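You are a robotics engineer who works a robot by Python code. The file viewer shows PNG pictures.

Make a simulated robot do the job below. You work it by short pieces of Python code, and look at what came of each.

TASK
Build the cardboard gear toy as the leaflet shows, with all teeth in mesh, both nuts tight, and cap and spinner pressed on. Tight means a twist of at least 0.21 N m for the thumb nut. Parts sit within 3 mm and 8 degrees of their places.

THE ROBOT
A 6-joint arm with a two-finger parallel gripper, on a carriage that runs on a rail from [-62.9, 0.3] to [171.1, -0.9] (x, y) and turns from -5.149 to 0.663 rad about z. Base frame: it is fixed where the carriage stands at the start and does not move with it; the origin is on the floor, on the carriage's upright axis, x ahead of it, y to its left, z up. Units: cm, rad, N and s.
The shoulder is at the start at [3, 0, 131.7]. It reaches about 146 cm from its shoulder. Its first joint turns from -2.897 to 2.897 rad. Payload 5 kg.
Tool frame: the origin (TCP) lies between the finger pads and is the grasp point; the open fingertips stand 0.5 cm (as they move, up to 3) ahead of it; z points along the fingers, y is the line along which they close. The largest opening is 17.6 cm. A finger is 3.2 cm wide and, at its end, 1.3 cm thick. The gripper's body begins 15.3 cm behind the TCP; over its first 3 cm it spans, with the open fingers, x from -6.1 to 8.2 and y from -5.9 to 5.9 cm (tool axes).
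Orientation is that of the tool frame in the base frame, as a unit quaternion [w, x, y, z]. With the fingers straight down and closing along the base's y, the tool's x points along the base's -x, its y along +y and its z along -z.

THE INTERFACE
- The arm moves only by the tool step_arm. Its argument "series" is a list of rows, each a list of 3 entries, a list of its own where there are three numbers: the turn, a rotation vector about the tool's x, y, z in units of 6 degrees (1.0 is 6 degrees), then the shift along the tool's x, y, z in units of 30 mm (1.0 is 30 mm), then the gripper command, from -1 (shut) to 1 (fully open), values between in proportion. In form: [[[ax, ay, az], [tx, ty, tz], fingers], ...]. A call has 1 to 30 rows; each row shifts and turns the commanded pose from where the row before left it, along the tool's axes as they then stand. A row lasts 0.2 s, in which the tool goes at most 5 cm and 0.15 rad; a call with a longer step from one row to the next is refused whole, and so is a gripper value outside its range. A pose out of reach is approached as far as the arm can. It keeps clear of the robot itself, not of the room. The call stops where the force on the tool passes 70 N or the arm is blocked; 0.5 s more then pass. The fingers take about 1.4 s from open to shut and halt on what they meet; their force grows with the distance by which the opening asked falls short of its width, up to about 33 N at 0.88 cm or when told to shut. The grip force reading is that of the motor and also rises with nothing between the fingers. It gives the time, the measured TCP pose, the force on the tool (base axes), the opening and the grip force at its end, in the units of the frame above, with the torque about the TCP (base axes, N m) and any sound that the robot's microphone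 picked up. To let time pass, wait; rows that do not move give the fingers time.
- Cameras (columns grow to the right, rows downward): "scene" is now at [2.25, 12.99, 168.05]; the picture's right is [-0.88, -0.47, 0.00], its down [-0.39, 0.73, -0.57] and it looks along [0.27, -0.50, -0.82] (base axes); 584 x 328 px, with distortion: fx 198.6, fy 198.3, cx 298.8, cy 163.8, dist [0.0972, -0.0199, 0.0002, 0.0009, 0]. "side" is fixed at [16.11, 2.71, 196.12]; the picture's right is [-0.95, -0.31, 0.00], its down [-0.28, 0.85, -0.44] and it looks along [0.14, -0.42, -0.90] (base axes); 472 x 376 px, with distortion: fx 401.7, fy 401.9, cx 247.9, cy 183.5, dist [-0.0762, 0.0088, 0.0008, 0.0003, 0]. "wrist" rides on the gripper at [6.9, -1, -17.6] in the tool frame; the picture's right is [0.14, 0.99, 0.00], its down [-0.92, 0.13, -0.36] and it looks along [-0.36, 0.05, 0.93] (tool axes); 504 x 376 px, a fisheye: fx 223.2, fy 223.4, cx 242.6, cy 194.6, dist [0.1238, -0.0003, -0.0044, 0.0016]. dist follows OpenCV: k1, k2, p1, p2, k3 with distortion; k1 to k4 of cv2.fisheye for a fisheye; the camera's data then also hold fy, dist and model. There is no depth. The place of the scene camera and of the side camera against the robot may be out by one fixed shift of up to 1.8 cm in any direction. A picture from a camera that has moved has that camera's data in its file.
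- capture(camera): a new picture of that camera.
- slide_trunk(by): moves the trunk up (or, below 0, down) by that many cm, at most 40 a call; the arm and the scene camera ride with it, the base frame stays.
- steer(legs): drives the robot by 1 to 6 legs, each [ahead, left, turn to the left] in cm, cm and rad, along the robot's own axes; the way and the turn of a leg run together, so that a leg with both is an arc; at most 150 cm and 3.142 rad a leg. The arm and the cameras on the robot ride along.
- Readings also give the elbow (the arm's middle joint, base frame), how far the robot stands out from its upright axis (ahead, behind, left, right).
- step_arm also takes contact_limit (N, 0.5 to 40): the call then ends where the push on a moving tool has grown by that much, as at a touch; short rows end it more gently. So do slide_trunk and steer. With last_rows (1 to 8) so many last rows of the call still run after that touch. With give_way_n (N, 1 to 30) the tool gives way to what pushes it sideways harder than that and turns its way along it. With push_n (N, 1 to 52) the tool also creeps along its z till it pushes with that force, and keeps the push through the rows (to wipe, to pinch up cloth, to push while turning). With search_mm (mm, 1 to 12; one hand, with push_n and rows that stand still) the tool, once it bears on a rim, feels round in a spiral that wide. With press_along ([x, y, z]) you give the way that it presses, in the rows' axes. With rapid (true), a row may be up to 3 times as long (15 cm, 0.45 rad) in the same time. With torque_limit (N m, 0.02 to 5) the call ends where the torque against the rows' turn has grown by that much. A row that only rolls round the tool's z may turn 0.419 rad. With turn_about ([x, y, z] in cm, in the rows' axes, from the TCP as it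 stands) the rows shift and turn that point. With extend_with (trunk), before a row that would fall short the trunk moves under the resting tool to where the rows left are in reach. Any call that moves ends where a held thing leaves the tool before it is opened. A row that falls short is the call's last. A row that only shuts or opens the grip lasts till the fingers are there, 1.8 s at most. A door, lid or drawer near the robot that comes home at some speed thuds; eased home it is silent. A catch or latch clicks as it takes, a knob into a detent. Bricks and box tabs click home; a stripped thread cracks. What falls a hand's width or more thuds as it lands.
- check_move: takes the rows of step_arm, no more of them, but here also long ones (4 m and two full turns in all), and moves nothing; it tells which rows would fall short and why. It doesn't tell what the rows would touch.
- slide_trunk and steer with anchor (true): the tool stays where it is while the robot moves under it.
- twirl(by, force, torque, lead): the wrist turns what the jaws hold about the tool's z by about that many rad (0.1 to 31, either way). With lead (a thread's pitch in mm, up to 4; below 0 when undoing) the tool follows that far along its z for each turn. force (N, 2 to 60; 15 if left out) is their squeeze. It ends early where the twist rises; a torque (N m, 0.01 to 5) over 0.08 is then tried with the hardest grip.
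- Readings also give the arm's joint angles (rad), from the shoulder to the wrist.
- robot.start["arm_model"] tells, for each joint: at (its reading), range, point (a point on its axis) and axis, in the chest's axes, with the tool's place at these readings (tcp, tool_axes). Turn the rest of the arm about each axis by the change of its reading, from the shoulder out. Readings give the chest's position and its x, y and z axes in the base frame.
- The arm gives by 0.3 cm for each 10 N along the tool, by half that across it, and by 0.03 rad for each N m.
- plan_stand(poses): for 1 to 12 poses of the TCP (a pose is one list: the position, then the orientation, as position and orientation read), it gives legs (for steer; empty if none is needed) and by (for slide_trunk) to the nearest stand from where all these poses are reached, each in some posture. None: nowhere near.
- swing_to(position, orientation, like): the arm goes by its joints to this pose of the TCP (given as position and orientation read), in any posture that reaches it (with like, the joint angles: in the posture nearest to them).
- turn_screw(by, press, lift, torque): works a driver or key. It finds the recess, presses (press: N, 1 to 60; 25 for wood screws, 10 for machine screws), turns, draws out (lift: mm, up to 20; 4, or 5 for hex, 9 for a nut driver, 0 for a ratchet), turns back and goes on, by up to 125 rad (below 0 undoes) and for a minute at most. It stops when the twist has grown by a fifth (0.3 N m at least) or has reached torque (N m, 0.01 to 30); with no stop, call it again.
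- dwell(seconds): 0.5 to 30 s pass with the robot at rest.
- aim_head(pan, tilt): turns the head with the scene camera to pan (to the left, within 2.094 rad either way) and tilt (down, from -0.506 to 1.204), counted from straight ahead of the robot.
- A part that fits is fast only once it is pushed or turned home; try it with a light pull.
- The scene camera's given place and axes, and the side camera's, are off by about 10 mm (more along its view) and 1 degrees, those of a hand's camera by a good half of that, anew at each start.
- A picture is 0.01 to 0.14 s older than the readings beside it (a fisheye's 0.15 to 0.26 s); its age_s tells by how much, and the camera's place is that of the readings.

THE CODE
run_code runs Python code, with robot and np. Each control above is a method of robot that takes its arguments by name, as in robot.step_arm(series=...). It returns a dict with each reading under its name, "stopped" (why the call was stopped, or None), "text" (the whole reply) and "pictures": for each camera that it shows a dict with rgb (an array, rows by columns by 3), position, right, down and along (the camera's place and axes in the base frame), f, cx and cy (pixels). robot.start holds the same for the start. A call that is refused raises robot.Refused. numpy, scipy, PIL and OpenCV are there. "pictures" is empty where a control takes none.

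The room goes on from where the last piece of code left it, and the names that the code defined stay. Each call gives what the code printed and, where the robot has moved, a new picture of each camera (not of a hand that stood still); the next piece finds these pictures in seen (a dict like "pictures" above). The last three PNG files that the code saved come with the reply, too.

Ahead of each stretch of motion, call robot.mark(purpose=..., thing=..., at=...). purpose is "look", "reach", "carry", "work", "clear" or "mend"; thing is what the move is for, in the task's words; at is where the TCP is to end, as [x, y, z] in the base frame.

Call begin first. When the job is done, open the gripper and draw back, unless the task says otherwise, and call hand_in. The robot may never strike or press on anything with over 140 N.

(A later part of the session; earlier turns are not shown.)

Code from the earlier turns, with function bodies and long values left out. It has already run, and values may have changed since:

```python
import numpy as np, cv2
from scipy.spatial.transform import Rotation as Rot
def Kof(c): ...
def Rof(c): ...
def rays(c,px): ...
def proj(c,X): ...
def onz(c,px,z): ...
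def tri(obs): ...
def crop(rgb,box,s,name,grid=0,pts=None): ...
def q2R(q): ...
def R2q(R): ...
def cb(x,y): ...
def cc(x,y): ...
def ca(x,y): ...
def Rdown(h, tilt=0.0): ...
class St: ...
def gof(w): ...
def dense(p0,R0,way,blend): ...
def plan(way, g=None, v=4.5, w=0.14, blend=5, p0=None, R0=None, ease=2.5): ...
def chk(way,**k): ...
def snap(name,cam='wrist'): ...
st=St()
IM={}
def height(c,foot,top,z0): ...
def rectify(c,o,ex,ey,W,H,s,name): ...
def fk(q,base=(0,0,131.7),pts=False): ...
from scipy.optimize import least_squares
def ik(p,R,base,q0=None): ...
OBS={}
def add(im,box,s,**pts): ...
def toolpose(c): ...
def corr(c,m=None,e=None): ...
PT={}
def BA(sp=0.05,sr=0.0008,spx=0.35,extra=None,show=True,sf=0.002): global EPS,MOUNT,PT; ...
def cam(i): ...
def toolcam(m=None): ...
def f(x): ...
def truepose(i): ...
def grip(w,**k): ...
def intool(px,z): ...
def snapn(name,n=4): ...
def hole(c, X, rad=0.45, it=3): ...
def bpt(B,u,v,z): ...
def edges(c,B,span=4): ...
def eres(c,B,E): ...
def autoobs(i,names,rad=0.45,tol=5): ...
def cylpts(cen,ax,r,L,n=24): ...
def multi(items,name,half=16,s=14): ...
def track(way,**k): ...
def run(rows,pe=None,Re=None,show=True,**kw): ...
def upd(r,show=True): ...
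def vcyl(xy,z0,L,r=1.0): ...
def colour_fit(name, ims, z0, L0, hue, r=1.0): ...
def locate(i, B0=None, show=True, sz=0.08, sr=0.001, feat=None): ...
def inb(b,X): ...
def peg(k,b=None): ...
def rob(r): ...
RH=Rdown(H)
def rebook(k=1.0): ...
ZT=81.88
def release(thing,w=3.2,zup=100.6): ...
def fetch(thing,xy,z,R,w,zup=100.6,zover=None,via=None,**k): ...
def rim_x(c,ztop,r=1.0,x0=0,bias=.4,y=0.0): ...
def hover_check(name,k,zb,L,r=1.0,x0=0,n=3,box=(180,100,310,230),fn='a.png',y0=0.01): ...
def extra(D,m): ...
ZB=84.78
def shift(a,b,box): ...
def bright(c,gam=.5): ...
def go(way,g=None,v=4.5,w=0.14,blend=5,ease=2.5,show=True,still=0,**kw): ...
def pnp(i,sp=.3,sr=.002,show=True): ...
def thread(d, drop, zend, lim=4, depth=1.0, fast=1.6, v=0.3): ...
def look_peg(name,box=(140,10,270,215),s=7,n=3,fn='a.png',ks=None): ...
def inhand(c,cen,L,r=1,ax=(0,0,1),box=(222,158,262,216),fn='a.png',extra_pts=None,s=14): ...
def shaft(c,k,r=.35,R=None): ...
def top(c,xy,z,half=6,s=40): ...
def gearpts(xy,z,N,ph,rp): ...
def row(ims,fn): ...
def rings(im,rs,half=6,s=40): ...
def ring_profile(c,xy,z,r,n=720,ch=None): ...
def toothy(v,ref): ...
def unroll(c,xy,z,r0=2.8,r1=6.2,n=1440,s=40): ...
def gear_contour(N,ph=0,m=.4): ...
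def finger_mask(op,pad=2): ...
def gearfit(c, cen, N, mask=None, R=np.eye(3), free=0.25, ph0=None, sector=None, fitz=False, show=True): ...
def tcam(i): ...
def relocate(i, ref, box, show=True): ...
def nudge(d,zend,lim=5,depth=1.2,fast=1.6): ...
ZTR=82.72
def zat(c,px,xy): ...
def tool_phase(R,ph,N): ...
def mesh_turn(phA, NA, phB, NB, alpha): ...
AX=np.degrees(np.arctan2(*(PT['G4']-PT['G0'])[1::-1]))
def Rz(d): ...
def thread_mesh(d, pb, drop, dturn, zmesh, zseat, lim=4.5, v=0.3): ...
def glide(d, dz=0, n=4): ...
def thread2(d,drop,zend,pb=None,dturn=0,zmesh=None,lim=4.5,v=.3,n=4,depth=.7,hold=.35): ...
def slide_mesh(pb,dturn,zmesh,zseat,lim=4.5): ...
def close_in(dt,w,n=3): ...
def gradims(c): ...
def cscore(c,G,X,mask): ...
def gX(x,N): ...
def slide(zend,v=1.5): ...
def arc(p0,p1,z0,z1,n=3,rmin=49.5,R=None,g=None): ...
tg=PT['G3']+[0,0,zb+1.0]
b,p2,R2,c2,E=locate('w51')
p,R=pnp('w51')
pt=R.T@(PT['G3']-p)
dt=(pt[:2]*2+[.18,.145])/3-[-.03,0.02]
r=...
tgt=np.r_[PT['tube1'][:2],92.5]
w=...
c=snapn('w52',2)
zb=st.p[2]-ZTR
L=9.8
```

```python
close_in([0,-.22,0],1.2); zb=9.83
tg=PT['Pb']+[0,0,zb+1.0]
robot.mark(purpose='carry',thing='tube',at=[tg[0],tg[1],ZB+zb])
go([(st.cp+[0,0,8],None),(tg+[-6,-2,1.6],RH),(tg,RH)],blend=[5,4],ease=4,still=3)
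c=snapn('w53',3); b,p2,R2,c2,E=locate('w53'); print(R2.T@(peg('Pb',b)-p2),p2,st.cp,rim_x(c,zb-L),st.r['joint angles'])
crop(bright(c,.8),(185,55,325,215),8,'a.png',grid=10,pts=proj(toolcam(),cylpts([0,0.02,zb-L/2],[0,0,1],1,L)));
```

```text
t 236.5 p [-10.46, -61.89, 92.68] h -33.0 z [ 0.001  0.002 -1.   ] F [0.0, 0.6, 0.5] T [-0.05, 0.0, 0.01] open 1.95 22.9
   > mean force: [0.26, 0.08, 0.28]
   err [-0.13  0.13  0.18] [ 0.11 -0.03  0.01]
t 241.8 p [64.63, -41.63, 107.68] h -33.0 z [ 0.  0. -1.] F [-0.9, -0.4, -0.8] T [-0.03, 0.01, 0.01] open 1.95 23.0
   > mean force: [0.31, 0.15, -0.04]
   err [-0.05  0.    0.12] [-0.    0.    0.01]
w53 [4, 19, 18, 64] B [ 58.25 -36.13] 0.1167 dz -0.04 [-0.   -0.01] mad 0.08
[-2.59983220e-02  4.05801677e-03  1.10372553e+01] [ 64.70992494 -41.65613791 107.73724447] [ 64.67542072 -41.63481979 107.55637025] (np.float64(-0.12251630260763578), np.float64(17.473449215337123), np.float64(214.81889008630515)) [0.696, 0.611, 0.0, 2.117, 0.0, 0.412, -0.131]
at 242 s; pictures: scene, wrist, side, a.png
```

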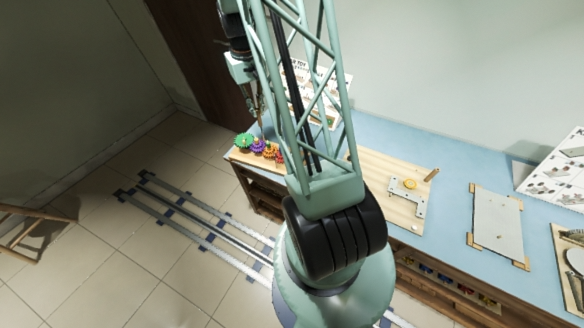

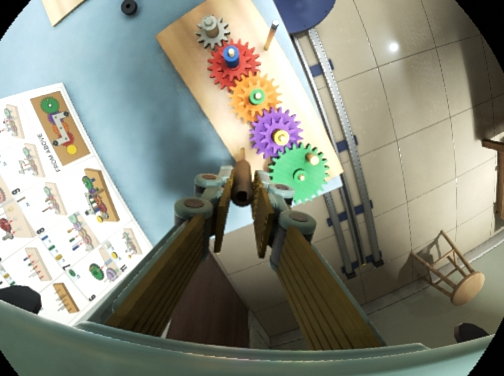

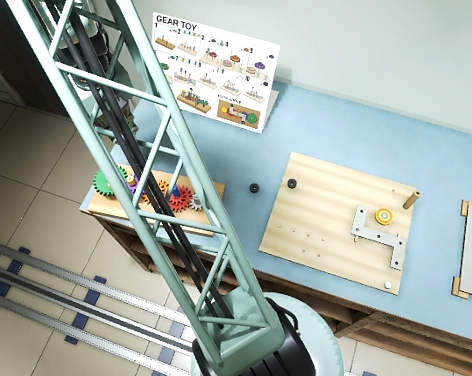

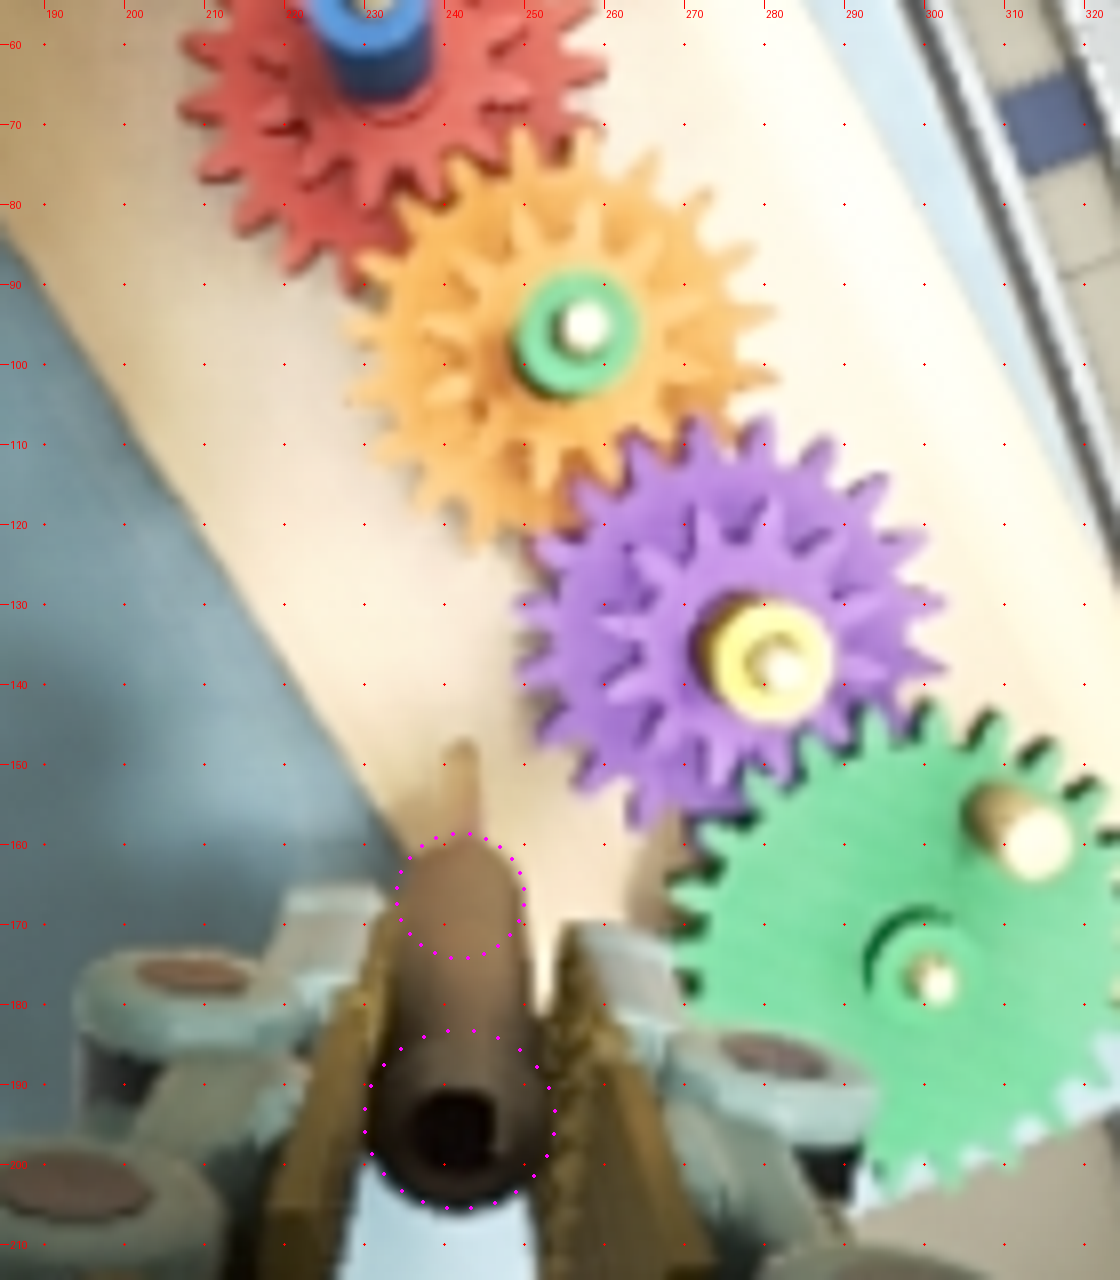

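```python
add('w53',(185,55),8,G2=(585,323),G3=(780,665),G4=(937,985),Pbf=(461,756))
p,R=pnp('w53'); pt=R.T@(PT['Pb']-p); print(p,pt); zb=9.9
st.cp=p.copy()
dt=(pt[:2]*2+[-.03,.0])/3-[-.1,0.0]; print(dt)
r=thread2(R@np.r_[dt*.8,0],pt[2]-zb,None,n=4,depth=1.0,lim=3.5)
if not r['stopped'] and np.linalg.norm(r['force'])<5: r=slide(ZB+zb+.1,v=1.4)
```

```text
w53 eps [ 0.04 -0.05  0.02] [0.01 0.04 0.02] {'G2': [-0.3, -0.1], 'G3': [0.3, 0.5], 'G4': [0.0, -0.2], 'Pbf': [-0.0, -0.2]}
[ 64.74645397 -41.70382799 107.80182048] [ 0.09149266  0.01850401 11.07553693]
[0.15099511 0.01233601]
t 244.4 p [64.78, -41.53, 105.36] h -32.9 z [ 0.002 -0.001 -1.   ] F [-0.4, -0.4, 0.0] T [0.0, 0.02, -0.01] open 1.95 22.6
   err [ 0.13  0.1  -0.27] [-0.03 -0.11  0.12]
t 246.7 p [64.45, -41.56, 94.72] h -32.9 z [ 0.002 -0.001 -1.   ] F [3.4, 1.7, 7.0] T [0.0, -0.01, 0.03] open 1.95 22.3
   err [-0.2   0.07 -0.06] [-0.03 -0.11  0.12]
at 247 s; pictures: scene, wrist, side
```

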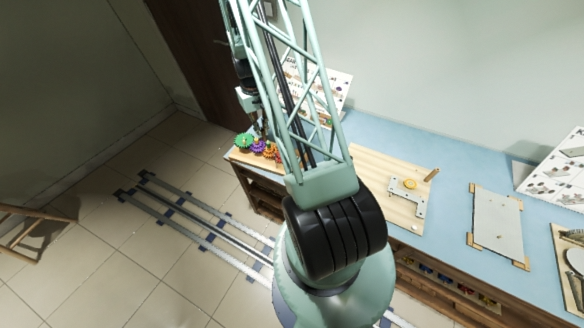

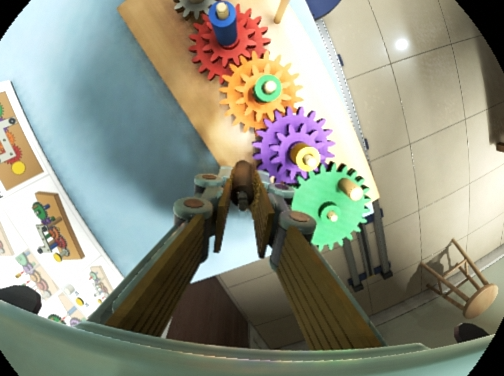

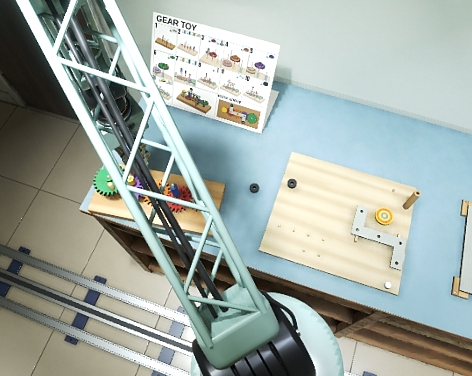

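```python
release('tube',3.0)
autoobs('w52',['tube2','h1','h2','h3','h4','h5'],tol=5); OBS[('w52','spin')]=np.array([322.0,147.5])
BA(extra=extra,show=False,sp=0.15,sr=.0015); print({k:PT[k].round(2).tolist() for k in ['tube2','h1','h2','h3','h4','h5','spin','Pa','G1','G2','G3','Pb']})
tgt=np.r_[PT['tube2'][:2]+[0,-.1],92.45]
robot.mark(purpose='reach',thing='tube',at=tgt.tolist())
w=[(np.r_[st.cp[:2],102.5],None,st.g),(np.r_[28,-51,102.],RH,gof(3.5)),(np.r_[tgt[:2],100.5],RH,gof(3.5)),(tgt,RH,gof(3.5))]
go(w,blend=[1.8,12,3],ease=3.5,still=2)
c=snapn('w54',2); zb=st.p[2]-ZTR; L=9.8
crop(bright(c,.8),(200,140,290,230),6,'c.png',grid=10,pts=proj(toolcam(),cylpts([0,0,zb-L/2],[0,0,1],1,L)));
```

```text
t 247.7 p [64.44, -41.55, 94.71] h -32.9 z [ 0.002 -0.001 -1.   ] F [0.4, 0.4, 1.0] T [0.03, -0.01, 0.0] open 2.92 0.1
   > mean force: [0.61, 0.39, 0.39]
tube2 [-2.3 -1.5] 187; h1 [-1.5 -0.8] 191; h2 [-1.2 -1.7] 197; h3 [-1.5 -1.3] 204; h4 [-1.4 -1.8] 218; h5 [-0.9 -1. ] 207; 
mount [-0.25  0.05  0.23] [-0.04  0.32 -0.25] -0.0015 sd [0.06 0.06 0.11] [0.05 0.06 0.07]
{'tube2': [-14.9, -57.8, 92.61], 'h1': [-14.63, -38.6, 84.56], 'h2': [-14.7, -44.8, 84.59], 'h3': [-8.26, -44.85, 84.56], 'h4': [-1.82, -44.91, 84.62], 'h5': [-1.9, -51.1, 84.52], 'spin': [-8.72, -51.89, 84.46], 'Pa': [50.49, -30.85, 96.71], 'G1': [51.23, -37.01, 95.71], 'G2': [57.6, -36.24, 95.71], 'G3': [63.97, -35.47, 95.71], 'Pb': [64.71, -41.62, 96.7]}
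t 253.2 p [-14.99, -57.88, 92.18] h -33.0 z [-0.002  0.001 -1.   ] F [-1.5, 0.5, 0.6] T [0.0, 0.0, -0.03] open 3.37 0.1
   > mean force: [0.0, -0.13, -0.42]
   err [-0.09  0.02 -0.27] [0.03 0.11 0.01]
at 253 s; pictures: scene, wrist, side, c.png
```

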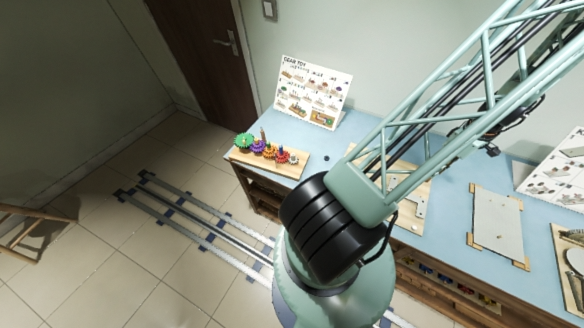

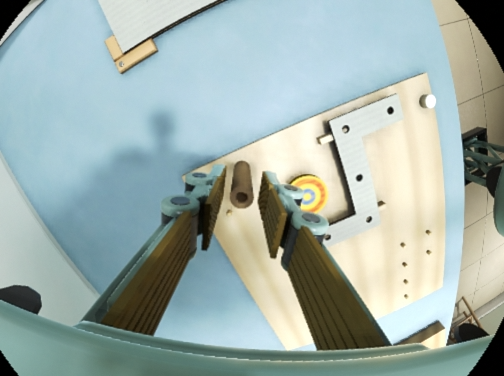

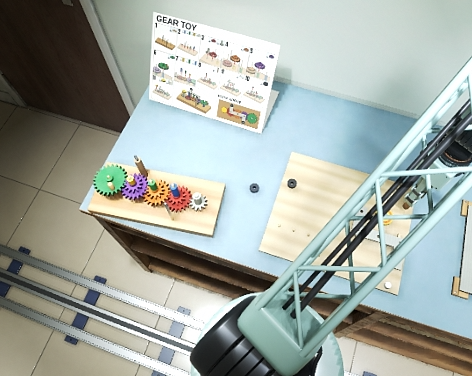

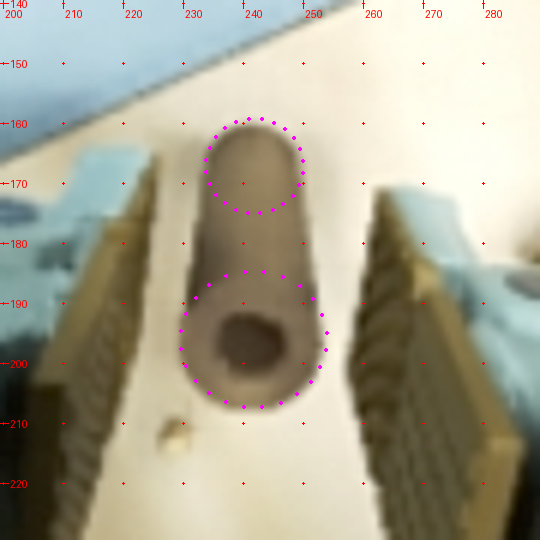

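```python
st.cp=st.cp+[-.05,0,-.2]
grip(1.2); zb=9.5
tg=PT['Pa']+[0,0,zb+1.0]-RH@[-.07,0,0]
robot.mark(purpose='carry',thing='tube',at=[tg[0],tg[1],ZB+zb])
w=[(st.cp+[0,0,8],None),(np.r_[22,-52,106.],RH),(np.r_[41,-41.5,109.],RH),(tg+[-.3,-.7,1.7],RH),(tg,RH)]
rows,pe,Re=plan(w,blend=[5,12,8,1.5],ease=4); t=robot.check_move(series=rows)['text']; print(t)
if t.startswith('every'):
    go(w,blend=[5,12,8,1.5],ease=4,still=3)
    c=snapn('w55',3); b,p2,R2,c2,E=locate('w55'); print(R2.T@(peg('Pa',b)-p2),p2,st.cp,rim_x(c,zb-L),st.r['joint angles'])
    crop(bright(c,.8),(160,115,290,270),8,'a.png',grid=10,pts=proj(toolcam(),cylpts([0,0.02,zb-L/2],[0,0,1],1,L)));
```

```text
t 254.0 p [-14.99, -57.87, 92.18] h -33.0 z [-0.002  0.001 -1.   ] F [-0.3, -0.6, -0.2] T [0.04, 0.0, -0.01] open 1.95 21.8
   > mean force: [0.19, -0.27, 0.06]
every row is in reach
t 259.3 p [50.37, -30.72, 107.2] h -33.0 z [-0.002  0.001 -1.   ] F [0.0, 0.2, -1.0] T [0.0, 0.02, 0.02] open 1.95 22.4
   > mean force: [0.08, -0.11, -0.25]
   err [-0.06  0.09 -0.01] [0.03 0.11 0.01]
w55 [0, 39, 45, 49] B [ 58.12 -36.18] 0.1165 dz 0.01 [-0.    0.01] mad 0.07
[-0.23507098 -0.05836459 10.48527793] [ 50.28278455 -30.70373513 107.18554604] [ 50.4275067  -30.81382299 107.20511985] (np.float64(-0.10233473104982291), np.float64(20.81830269453288), np.float64(179.50943525966815)) [0.717, 0.503, 0.0, 2.503, -0.012, 0.136, -0.138]
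at 259 s; pictures: scene, wrist, side, a.png
```

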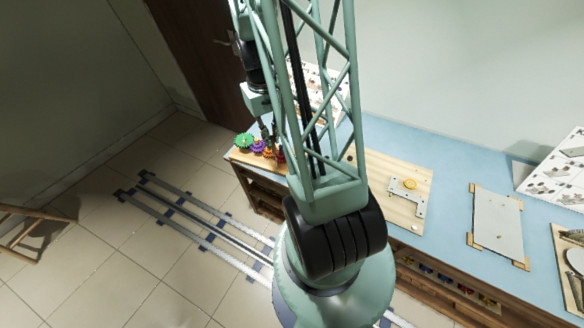

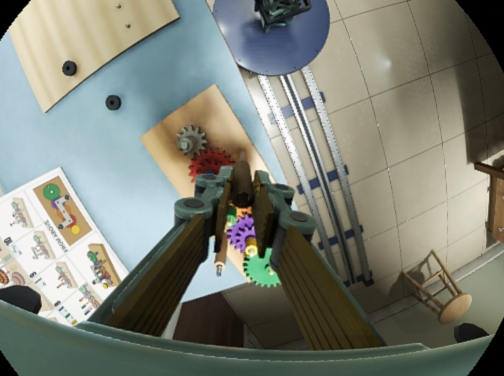

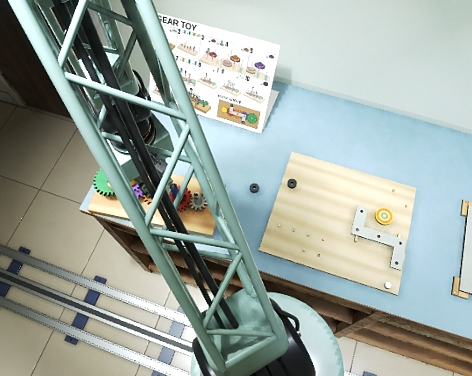

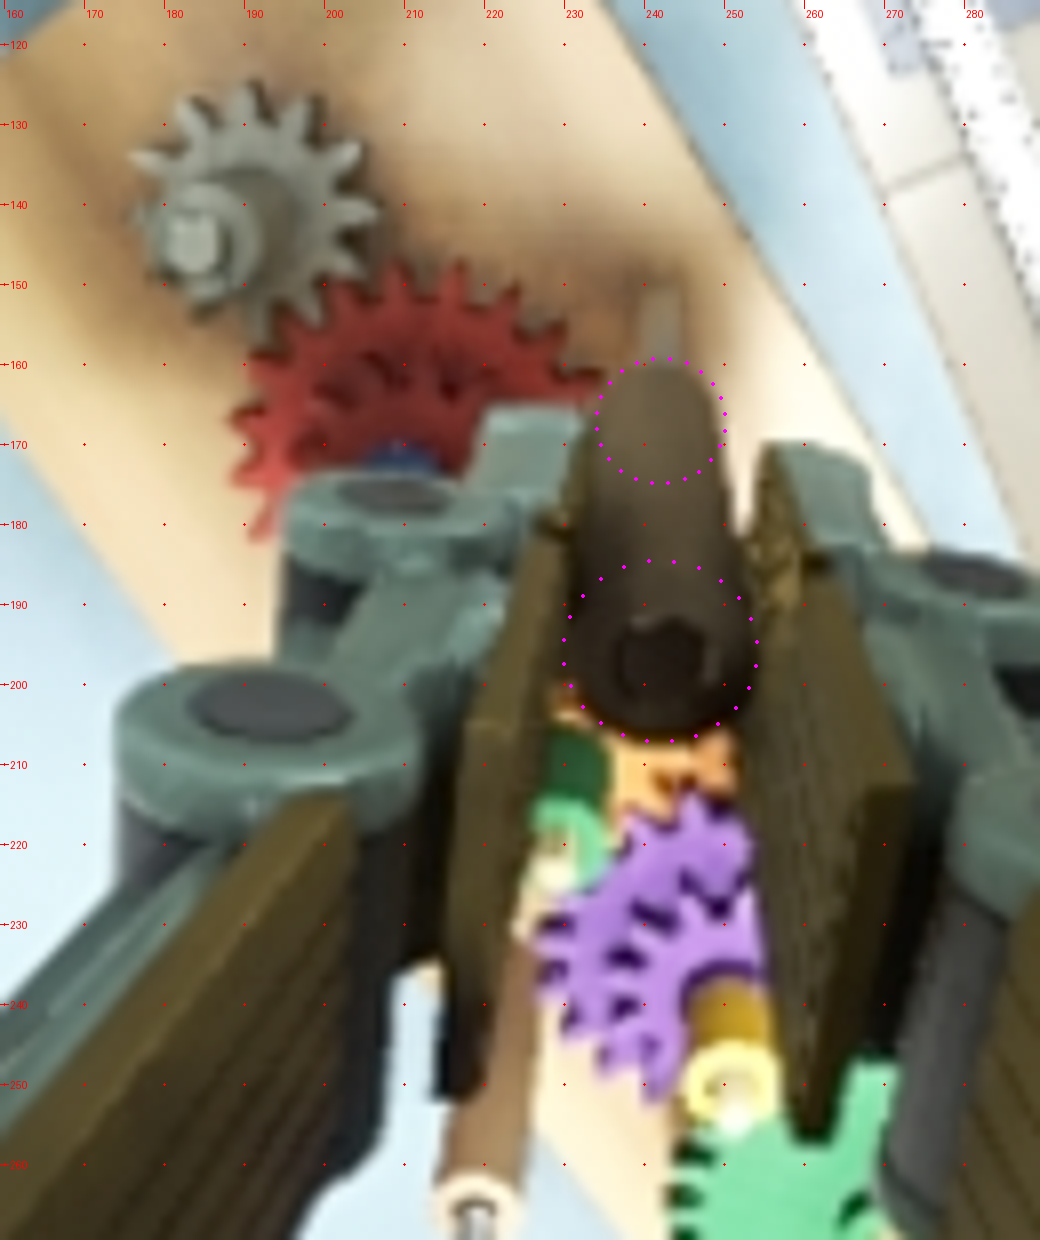

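```python
add('w55',(160,115),8,stub=(192,245),G2=(553,877),G3=(734,1119),Paf=(661,298))
autoobs('w55',['nut1','nut2'],rad=.35,tol=4)
p,R=pnp('w55'); pt=R.T@(PT['Pa']-p); print(p,pt)
st.cp=p.copy()
dt=(pt[:2]*2+[-.235,-.06])/3-[-.07,0.02]; print(dt)
r=thread2(R@np.r_[dt*.8,0],pt[2]-zb,None,n=4,depth=1.0,lim=3.5)
if not r['stopped'] and np.linalg.norm(r['force'])<5: r=slide(ZB+zb+.2,v=1.4)
```

```text
nut1 [-0.6 -0.5] 33; nut2 [-0.6 -0.4] 33; 
w55 eps [ 0.03 -0.   -0.07] [ 0.04 -0.04  0.06] {'stub': [-0.1, 0.2], 'G2': [0.1, -0.1], 'G3': [0.0, 0.2], 'Paf': [-0.4, -0.5], 'nut1': [0.2, 0.2], 'nut2': [0.2, -0.1]}
[ 50.31398481 -30.70438003 107.1046538 ] [-0.24155069 -0.01819927 10.399276  ]
[-0.16936713 -0.05213285]
t 261.9 p [50.51, -30.79, 105.3] h -33.0 z [-0.002  0.001 -1.   ] F [-0.1, 0.3, -0.6] T [0.01, -0.02, 0.01] open 1.95 23.0
   err [0.11 0.02 0.09] [0.03 0.11 0.01]
t 264.3 p [50.6, -30.89, 94.49] h -33.0 z [-0.002  0.001 -1.   ] F [0.0, 0.5, -0.5] T [0.03, 0.07, -0.01] open 1.95 22.2
   err [ 0.2  -0.08  0.01] [0.03 0.11 0.01]
at 264 s; pictures: scene, wrist, side
```

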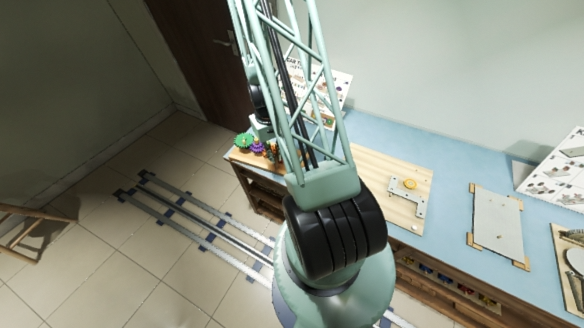

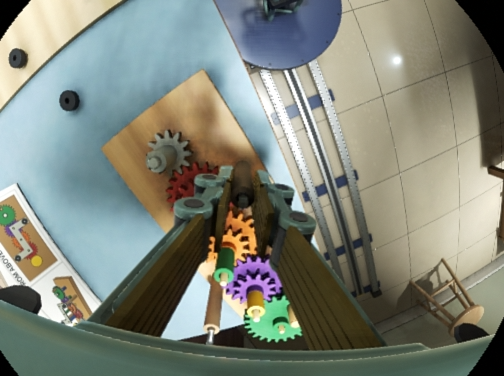

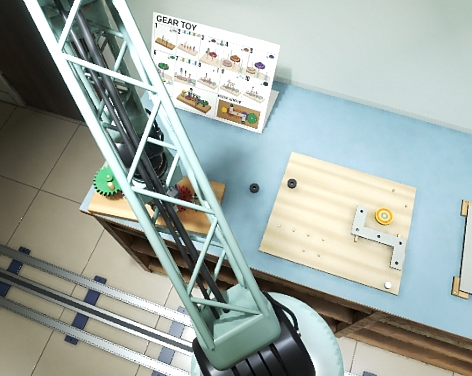

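```python
release('tube',3.0)
def gridify(im,x0,y0,s,step=1):
    im=np.ascontiguousarray(im)
    for x in np.arange(0,im.shape[1],s*step):
        for y in np.arange(0,im.shape[0],s*step): cv2.circle(im,(int(x),int(y)),1,(255,0,0),-1)
    return im
h3=PT['h3']
row([gridify(rectify(cam(i),[h3[0]-10,h3[1]+10,84.57],[1,0,0],[0,-1,0],20,21,36,None),0,0,36) for i in ['w4','w52']],'a.png')
crop(IM['w19'],(0,0,10,10),1,None); crop(IM['w47'],(335,180,480,320),8,'b.png');
```

```text
t 265.0 p [50.61, -30.89, 94.53] h -33.0 z [-0.002  0.001 -1.   ] F [-0.7, 0.9, 0.0] T [0.0, 0.03, -0.03] open 2.95 0.1
   > mean force: [0.21, 0.29, 0.12]
at 265 s; pictures: scene, wrist, side, a.png, b.png
```

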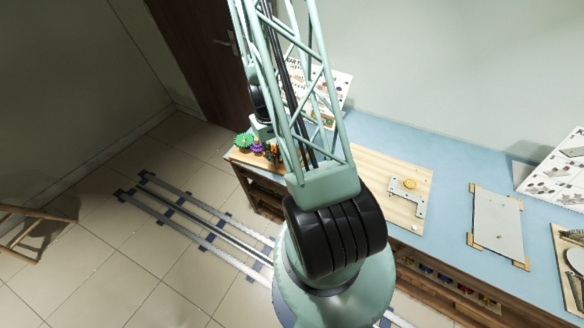

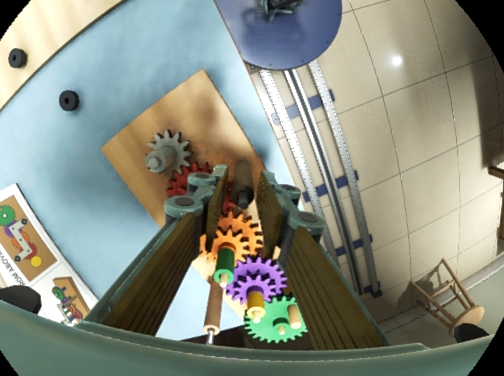

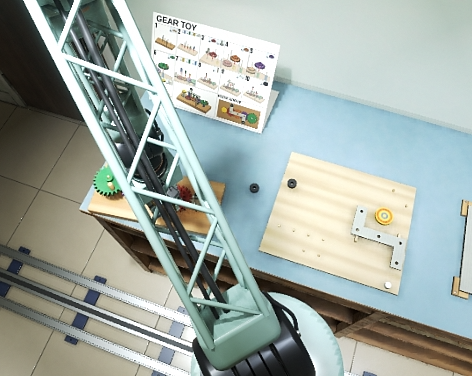

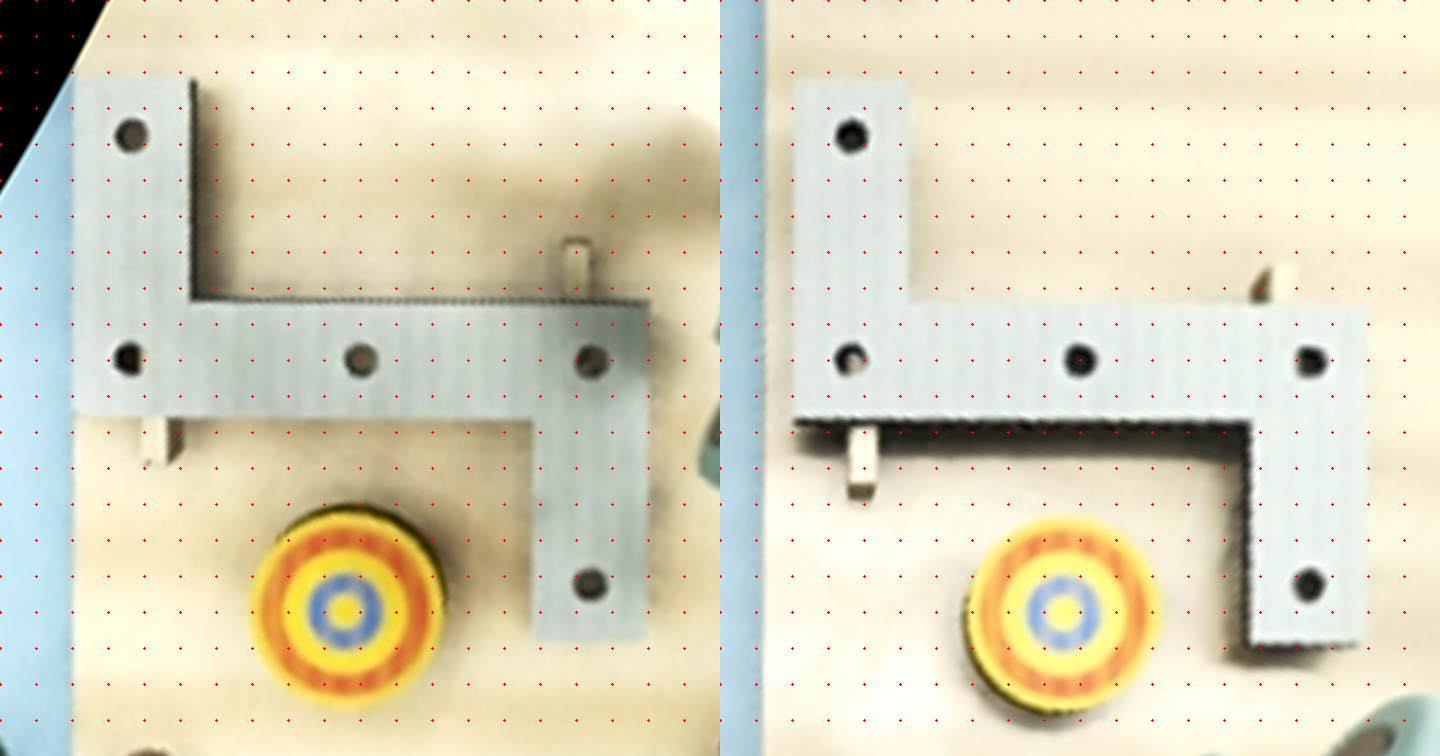

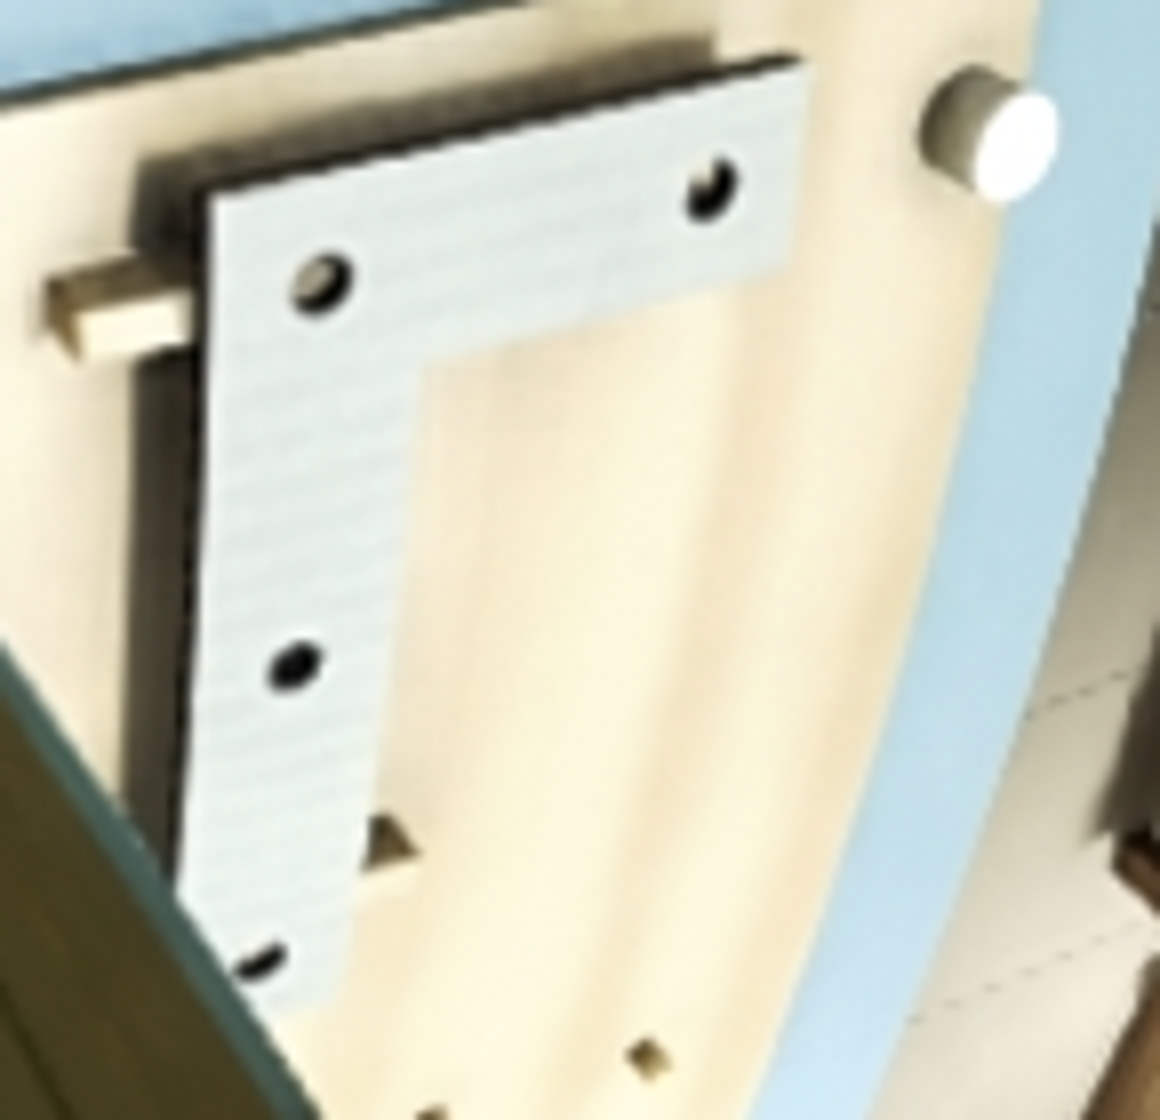

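```python
st.cp=st.cp+[.12,-.03,0]
RB=Rdown(-.4); tgt=np.r_[PT['h3'][:2]+[0,-.05],86.6]
robot.mark(purpose='reach',thing='bridge',at=tgt.tolist())
w=[(np.r_[st.cp[:2],102.3],None,st.g),(np.r_[39,-43.5,101.5],RH,gof(4.5)),(np.r_[16,-51,98.5],Rdown(-15),gof(4.5)),(np.r_[tgt[:2],94.5],RB,gof(4.5)),(tgt,RB,gof(4.5))]
rows,pe,Re=plan(w,blend=[1.8,8,10,3],ease=3.5); t=robot.check_move(series=rows)['text']; print(t)
if t.startswith('every'):
    go(w,blend=[1.8,8,10,3],ease=3.5,still=2)
    c=snapn('w56',2); print(st.r['joint angles'])
    HB={'h1':(6.39,6.2),'h2':(6.39,0),'h3':(0,0),'h4':(-6.39,0),'h5':(-6.39,-6.2)}
    crop(bright(c,.8),(150,90,340,280),5,'a.png',grid=10,pts=proj(toolcam(),[(x_,y_,st.p[2]-84.57) for x_,y_ in HB.values()]));
```

```text
every row is in reach
t 269.9 p [-8.52, -44.86, 86.76] h -0.6 z [-0.004 -0.006 -1.   ] F [0.8, -0.5, 0.3] T [-0.02, 0.0, 0.03] open 4.49 0.0
   > mean force: [-0.5, -0.13, -0.02]
   err [-0.26  0.04  0.16] [-0.34  0.23 -0.17]
[2.061, 0.927, 0.0, 2.395, 0.002, -0.185, -2.061]
at 270 s; pictures: scene, wrist, side, a.png
```

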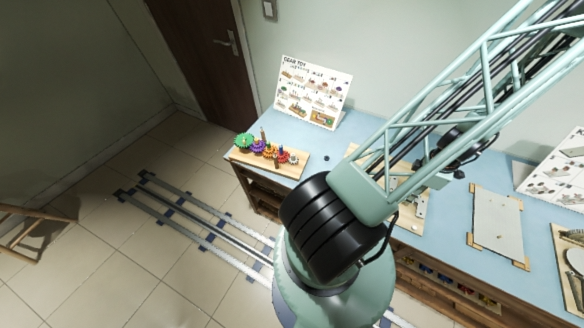

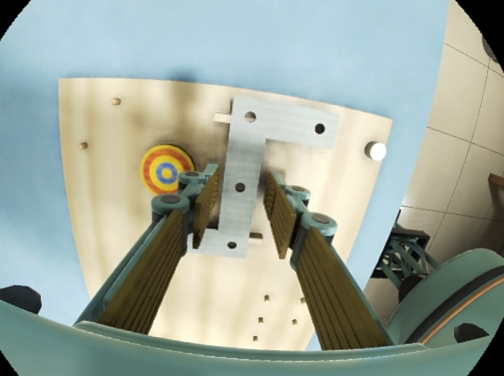

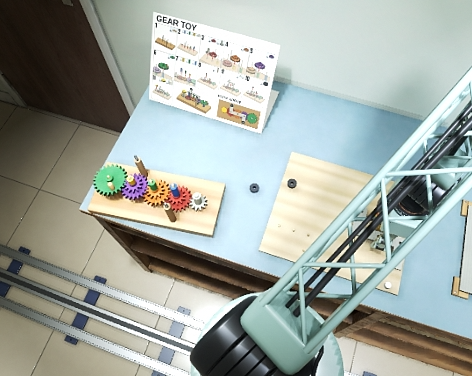

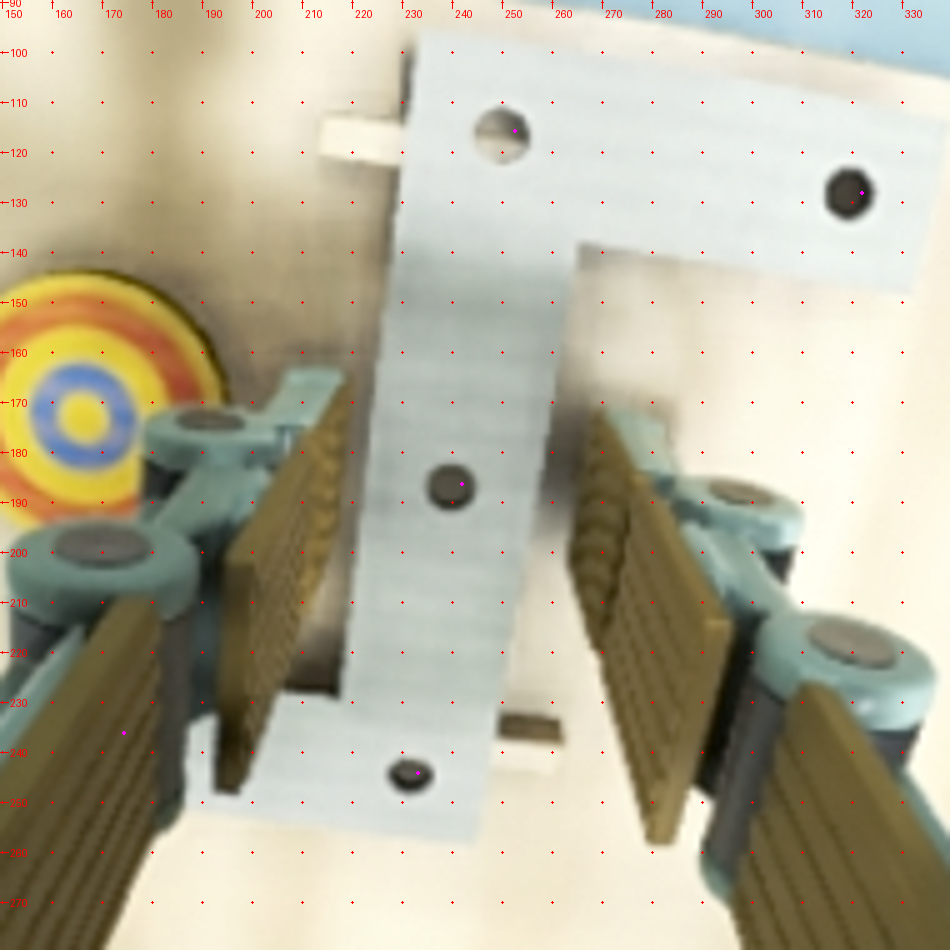

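```python
close_in([0,-.18,0],2.4)
c=snapn('w57',2)
RP=Rdown(AX); tg=np.r_[PT['G2'][:2],100.15]
robot.mark(purpose='carry',thing='bridge',at=[tg[0],tg[1],97.3])
w=[(st.cp+[0,0,8],None),(np.r_[16,-51.5,100.5],Rdown(3)),(np.r_[40,-44,102.2],RP),(tg+[-.7,-.3,1.8],RP),(tg,RP)]
go(w,blend=[5,10,8,1.5],ease=4,still=4)
c=snapn('w58',3); print(st.r['joint angles'])
crop(bright(c,.8),(180,85,345,265),7,'a.png',grid=10)
```

```text
t 272.2 p [-8.37, -45.06, 86.74] h -0.6 z [-0.004 -0.006 -1.   ] F [0.3, 1.1, -1.1] T [0.0, -0.03, 0.0] open 3.18 29.9
   > mean force: [-0.41, 0.09, 0.05]
   err [-0.11  0.02  0.14] [-0.34  0.23 -0.17]
t 277.5 p [57.61, -36.29, 100.36] h 7.0 z [ 0.002 -0.002 -1.   ] F [0.4, -0.3, 0.1] T [0.02, 0.01, 0.03] open 3.18 30.4
   > mean force: [0.08, 0.13, -0.04]
   err [ 0.01 -0.05  0.21] [-0.11 -0.12  0.05]
[0.707, 0.675, 0.0, 2.328, 0.002, 0.136, -0.84]
at 278 s; pictures: scene, wrist, side, a.png
```

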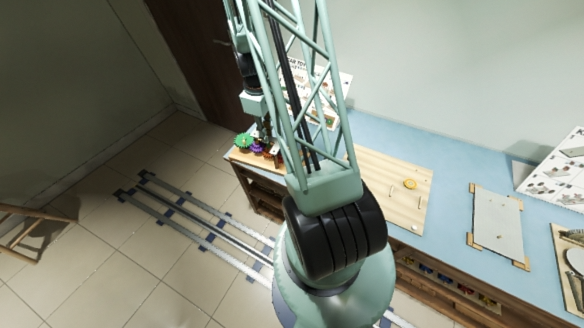

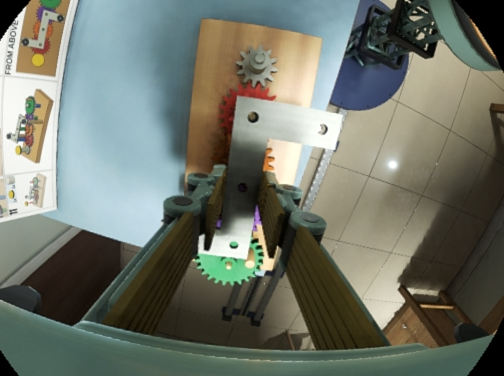

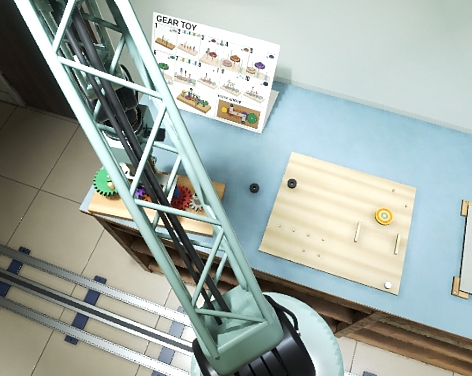

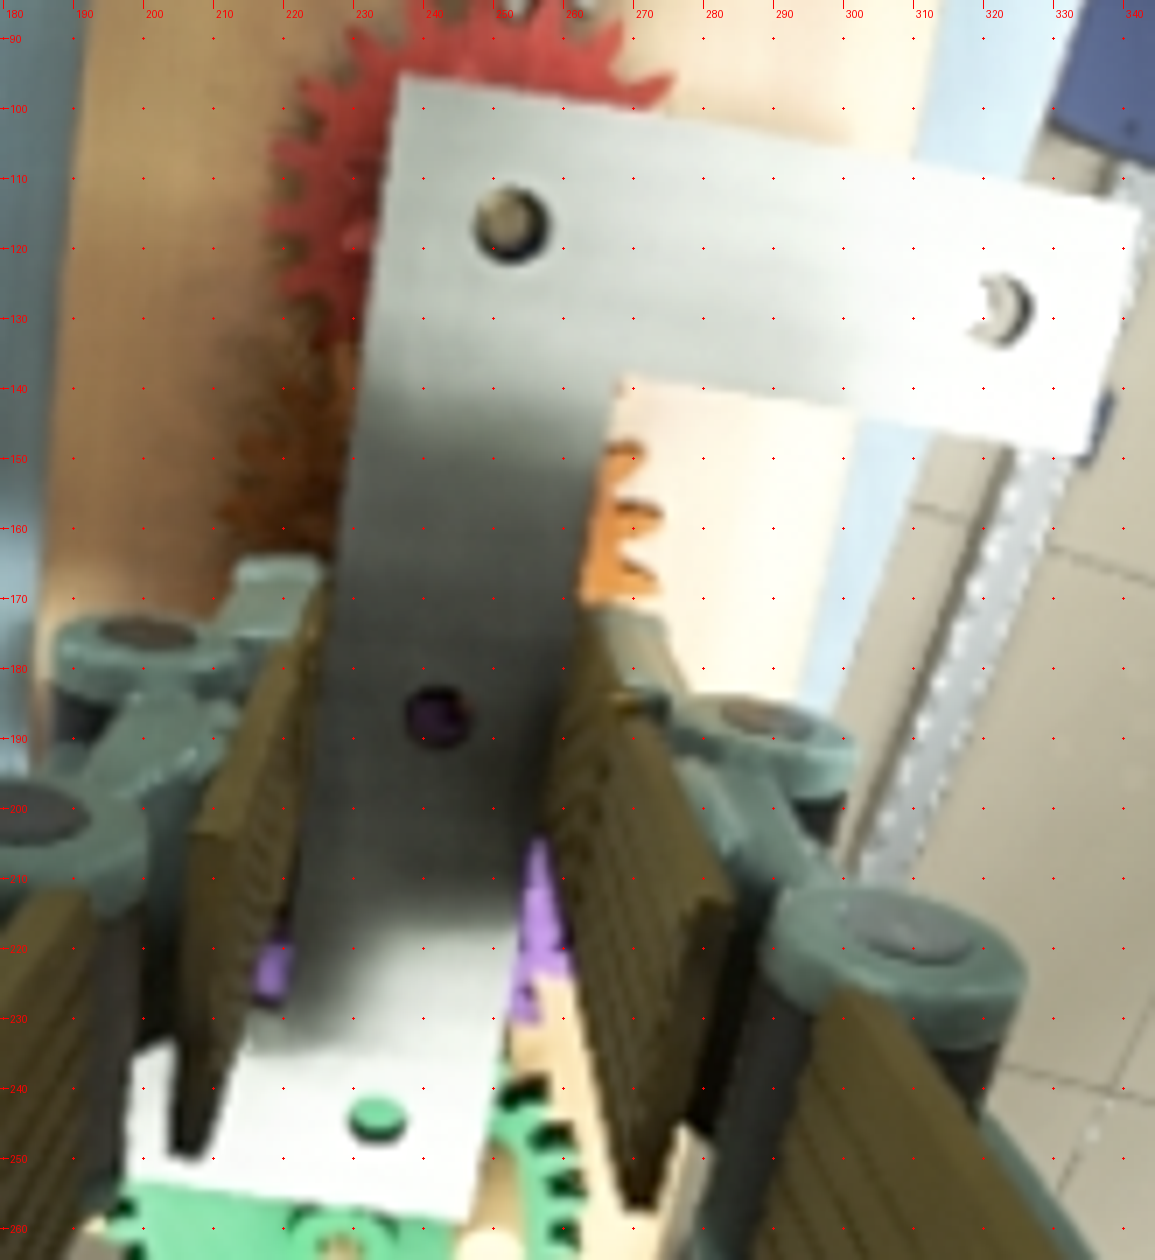

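```python
hp={k:np.array([180+x/7-.5,85+y/7-.5]) for k,(x,y) in dict(h1=(997,310),h2=(512,224),h3=(438,717),h4=(377,1119)).items()}
def bridge(x): return np.array([x[:3]+Rot.from_rotvec(x[3:]).apply([*HB[k],0]) for k in HB])
s=least_squares(lambda x:np.r_[(proj(toolcam(),bridge(x)[:4])-np.array(list(hp.values()))).ravel()/.3,(x[2]-2.17)/.1,x[3:5]/.01],[0,0,2.17,0,0,0]); xb=s.x; print(xb[:3].round(2),np.degrees(xb[3:]).round(2),(s.fun[:8]*.3).round(1))
b,p2,R2,c2,E=locate('w58'); 
add('w58',(180,85),7,G1=(509,219))
crop(bright(c,.8),(190,10,330,110),6,'a.png',grid=10,pts=proj(c2,[peg('G0',b)*[1,1,0]+[0,0,ZB+7.04]]))
crop(bright(c,.8),(195,240,275,290),8,'b.png',grid=10,pts=proj(c2,[peg('G4',b)]))
for k,h,X in zip(['Pa','G1','G2','G3','Pb'],HB,bridge(xb)): print(k,(R2.T@(peg(k,b)-p2)-X).round(2))
```

```text
[-0.06  0.02  2.21] [ 0.03  0.11 -0.04] [ 0.  -0.1  0.   0.  -0.1 -0.  -0.   0.1]
w58 [6, 39, 30, 46] B [ 58.13 -36.03] 0.1213 dz -0.07 [-0. -0.] mad 0.09
Pa [0.02 0.03 1.41]
G1 [0.04 0.03 2.37]
G2 [0.02 0.02 2.36]
G3 [-0.01  0.01  2.36]
Pb [-0.    0.01  1.42]
at 278 s; pictures: a.png, b.png
```

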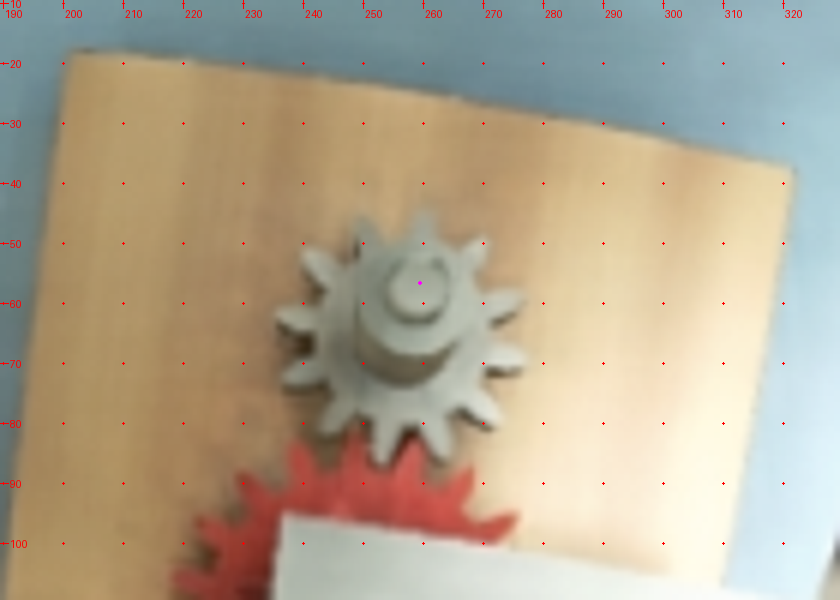

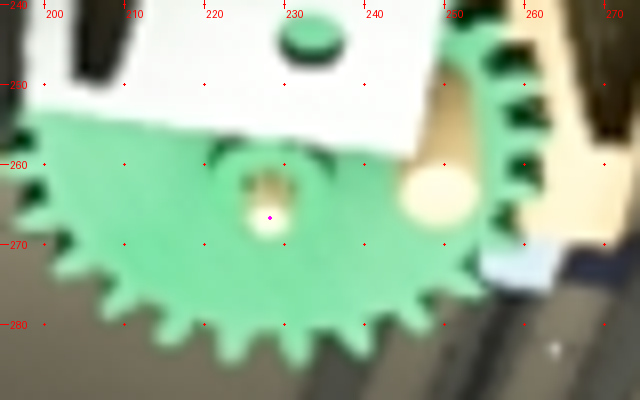

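```python
print(p2); st.cp[2]=p2[2]
r=go([(st.cp-[0,0,st.cp[2]-97.15],None)],v=.25,ease=1.5,contact_limit=3)
c=snapn('w59',2); crop(bright(c,.8),(180,85,345,265),6,'a.png',grid=10);
```

```text
[ 57.47552656 -36.20785953 100.31973511]
t 280.9 p [57.55, -36.18, 97.58] h 7.0 z [ 0.  0. -1.] F [-0.4, -0.8, -0.6] T [0.02, 0.04, 0.01] open 3.18 30.0
   > stopped in row 14: the force on the tool changed by as much as was asked; the commanded pose now lies on the row's line, as far along as the tool got
at 281 s; pictures: scene, wrist, side, a.png
```

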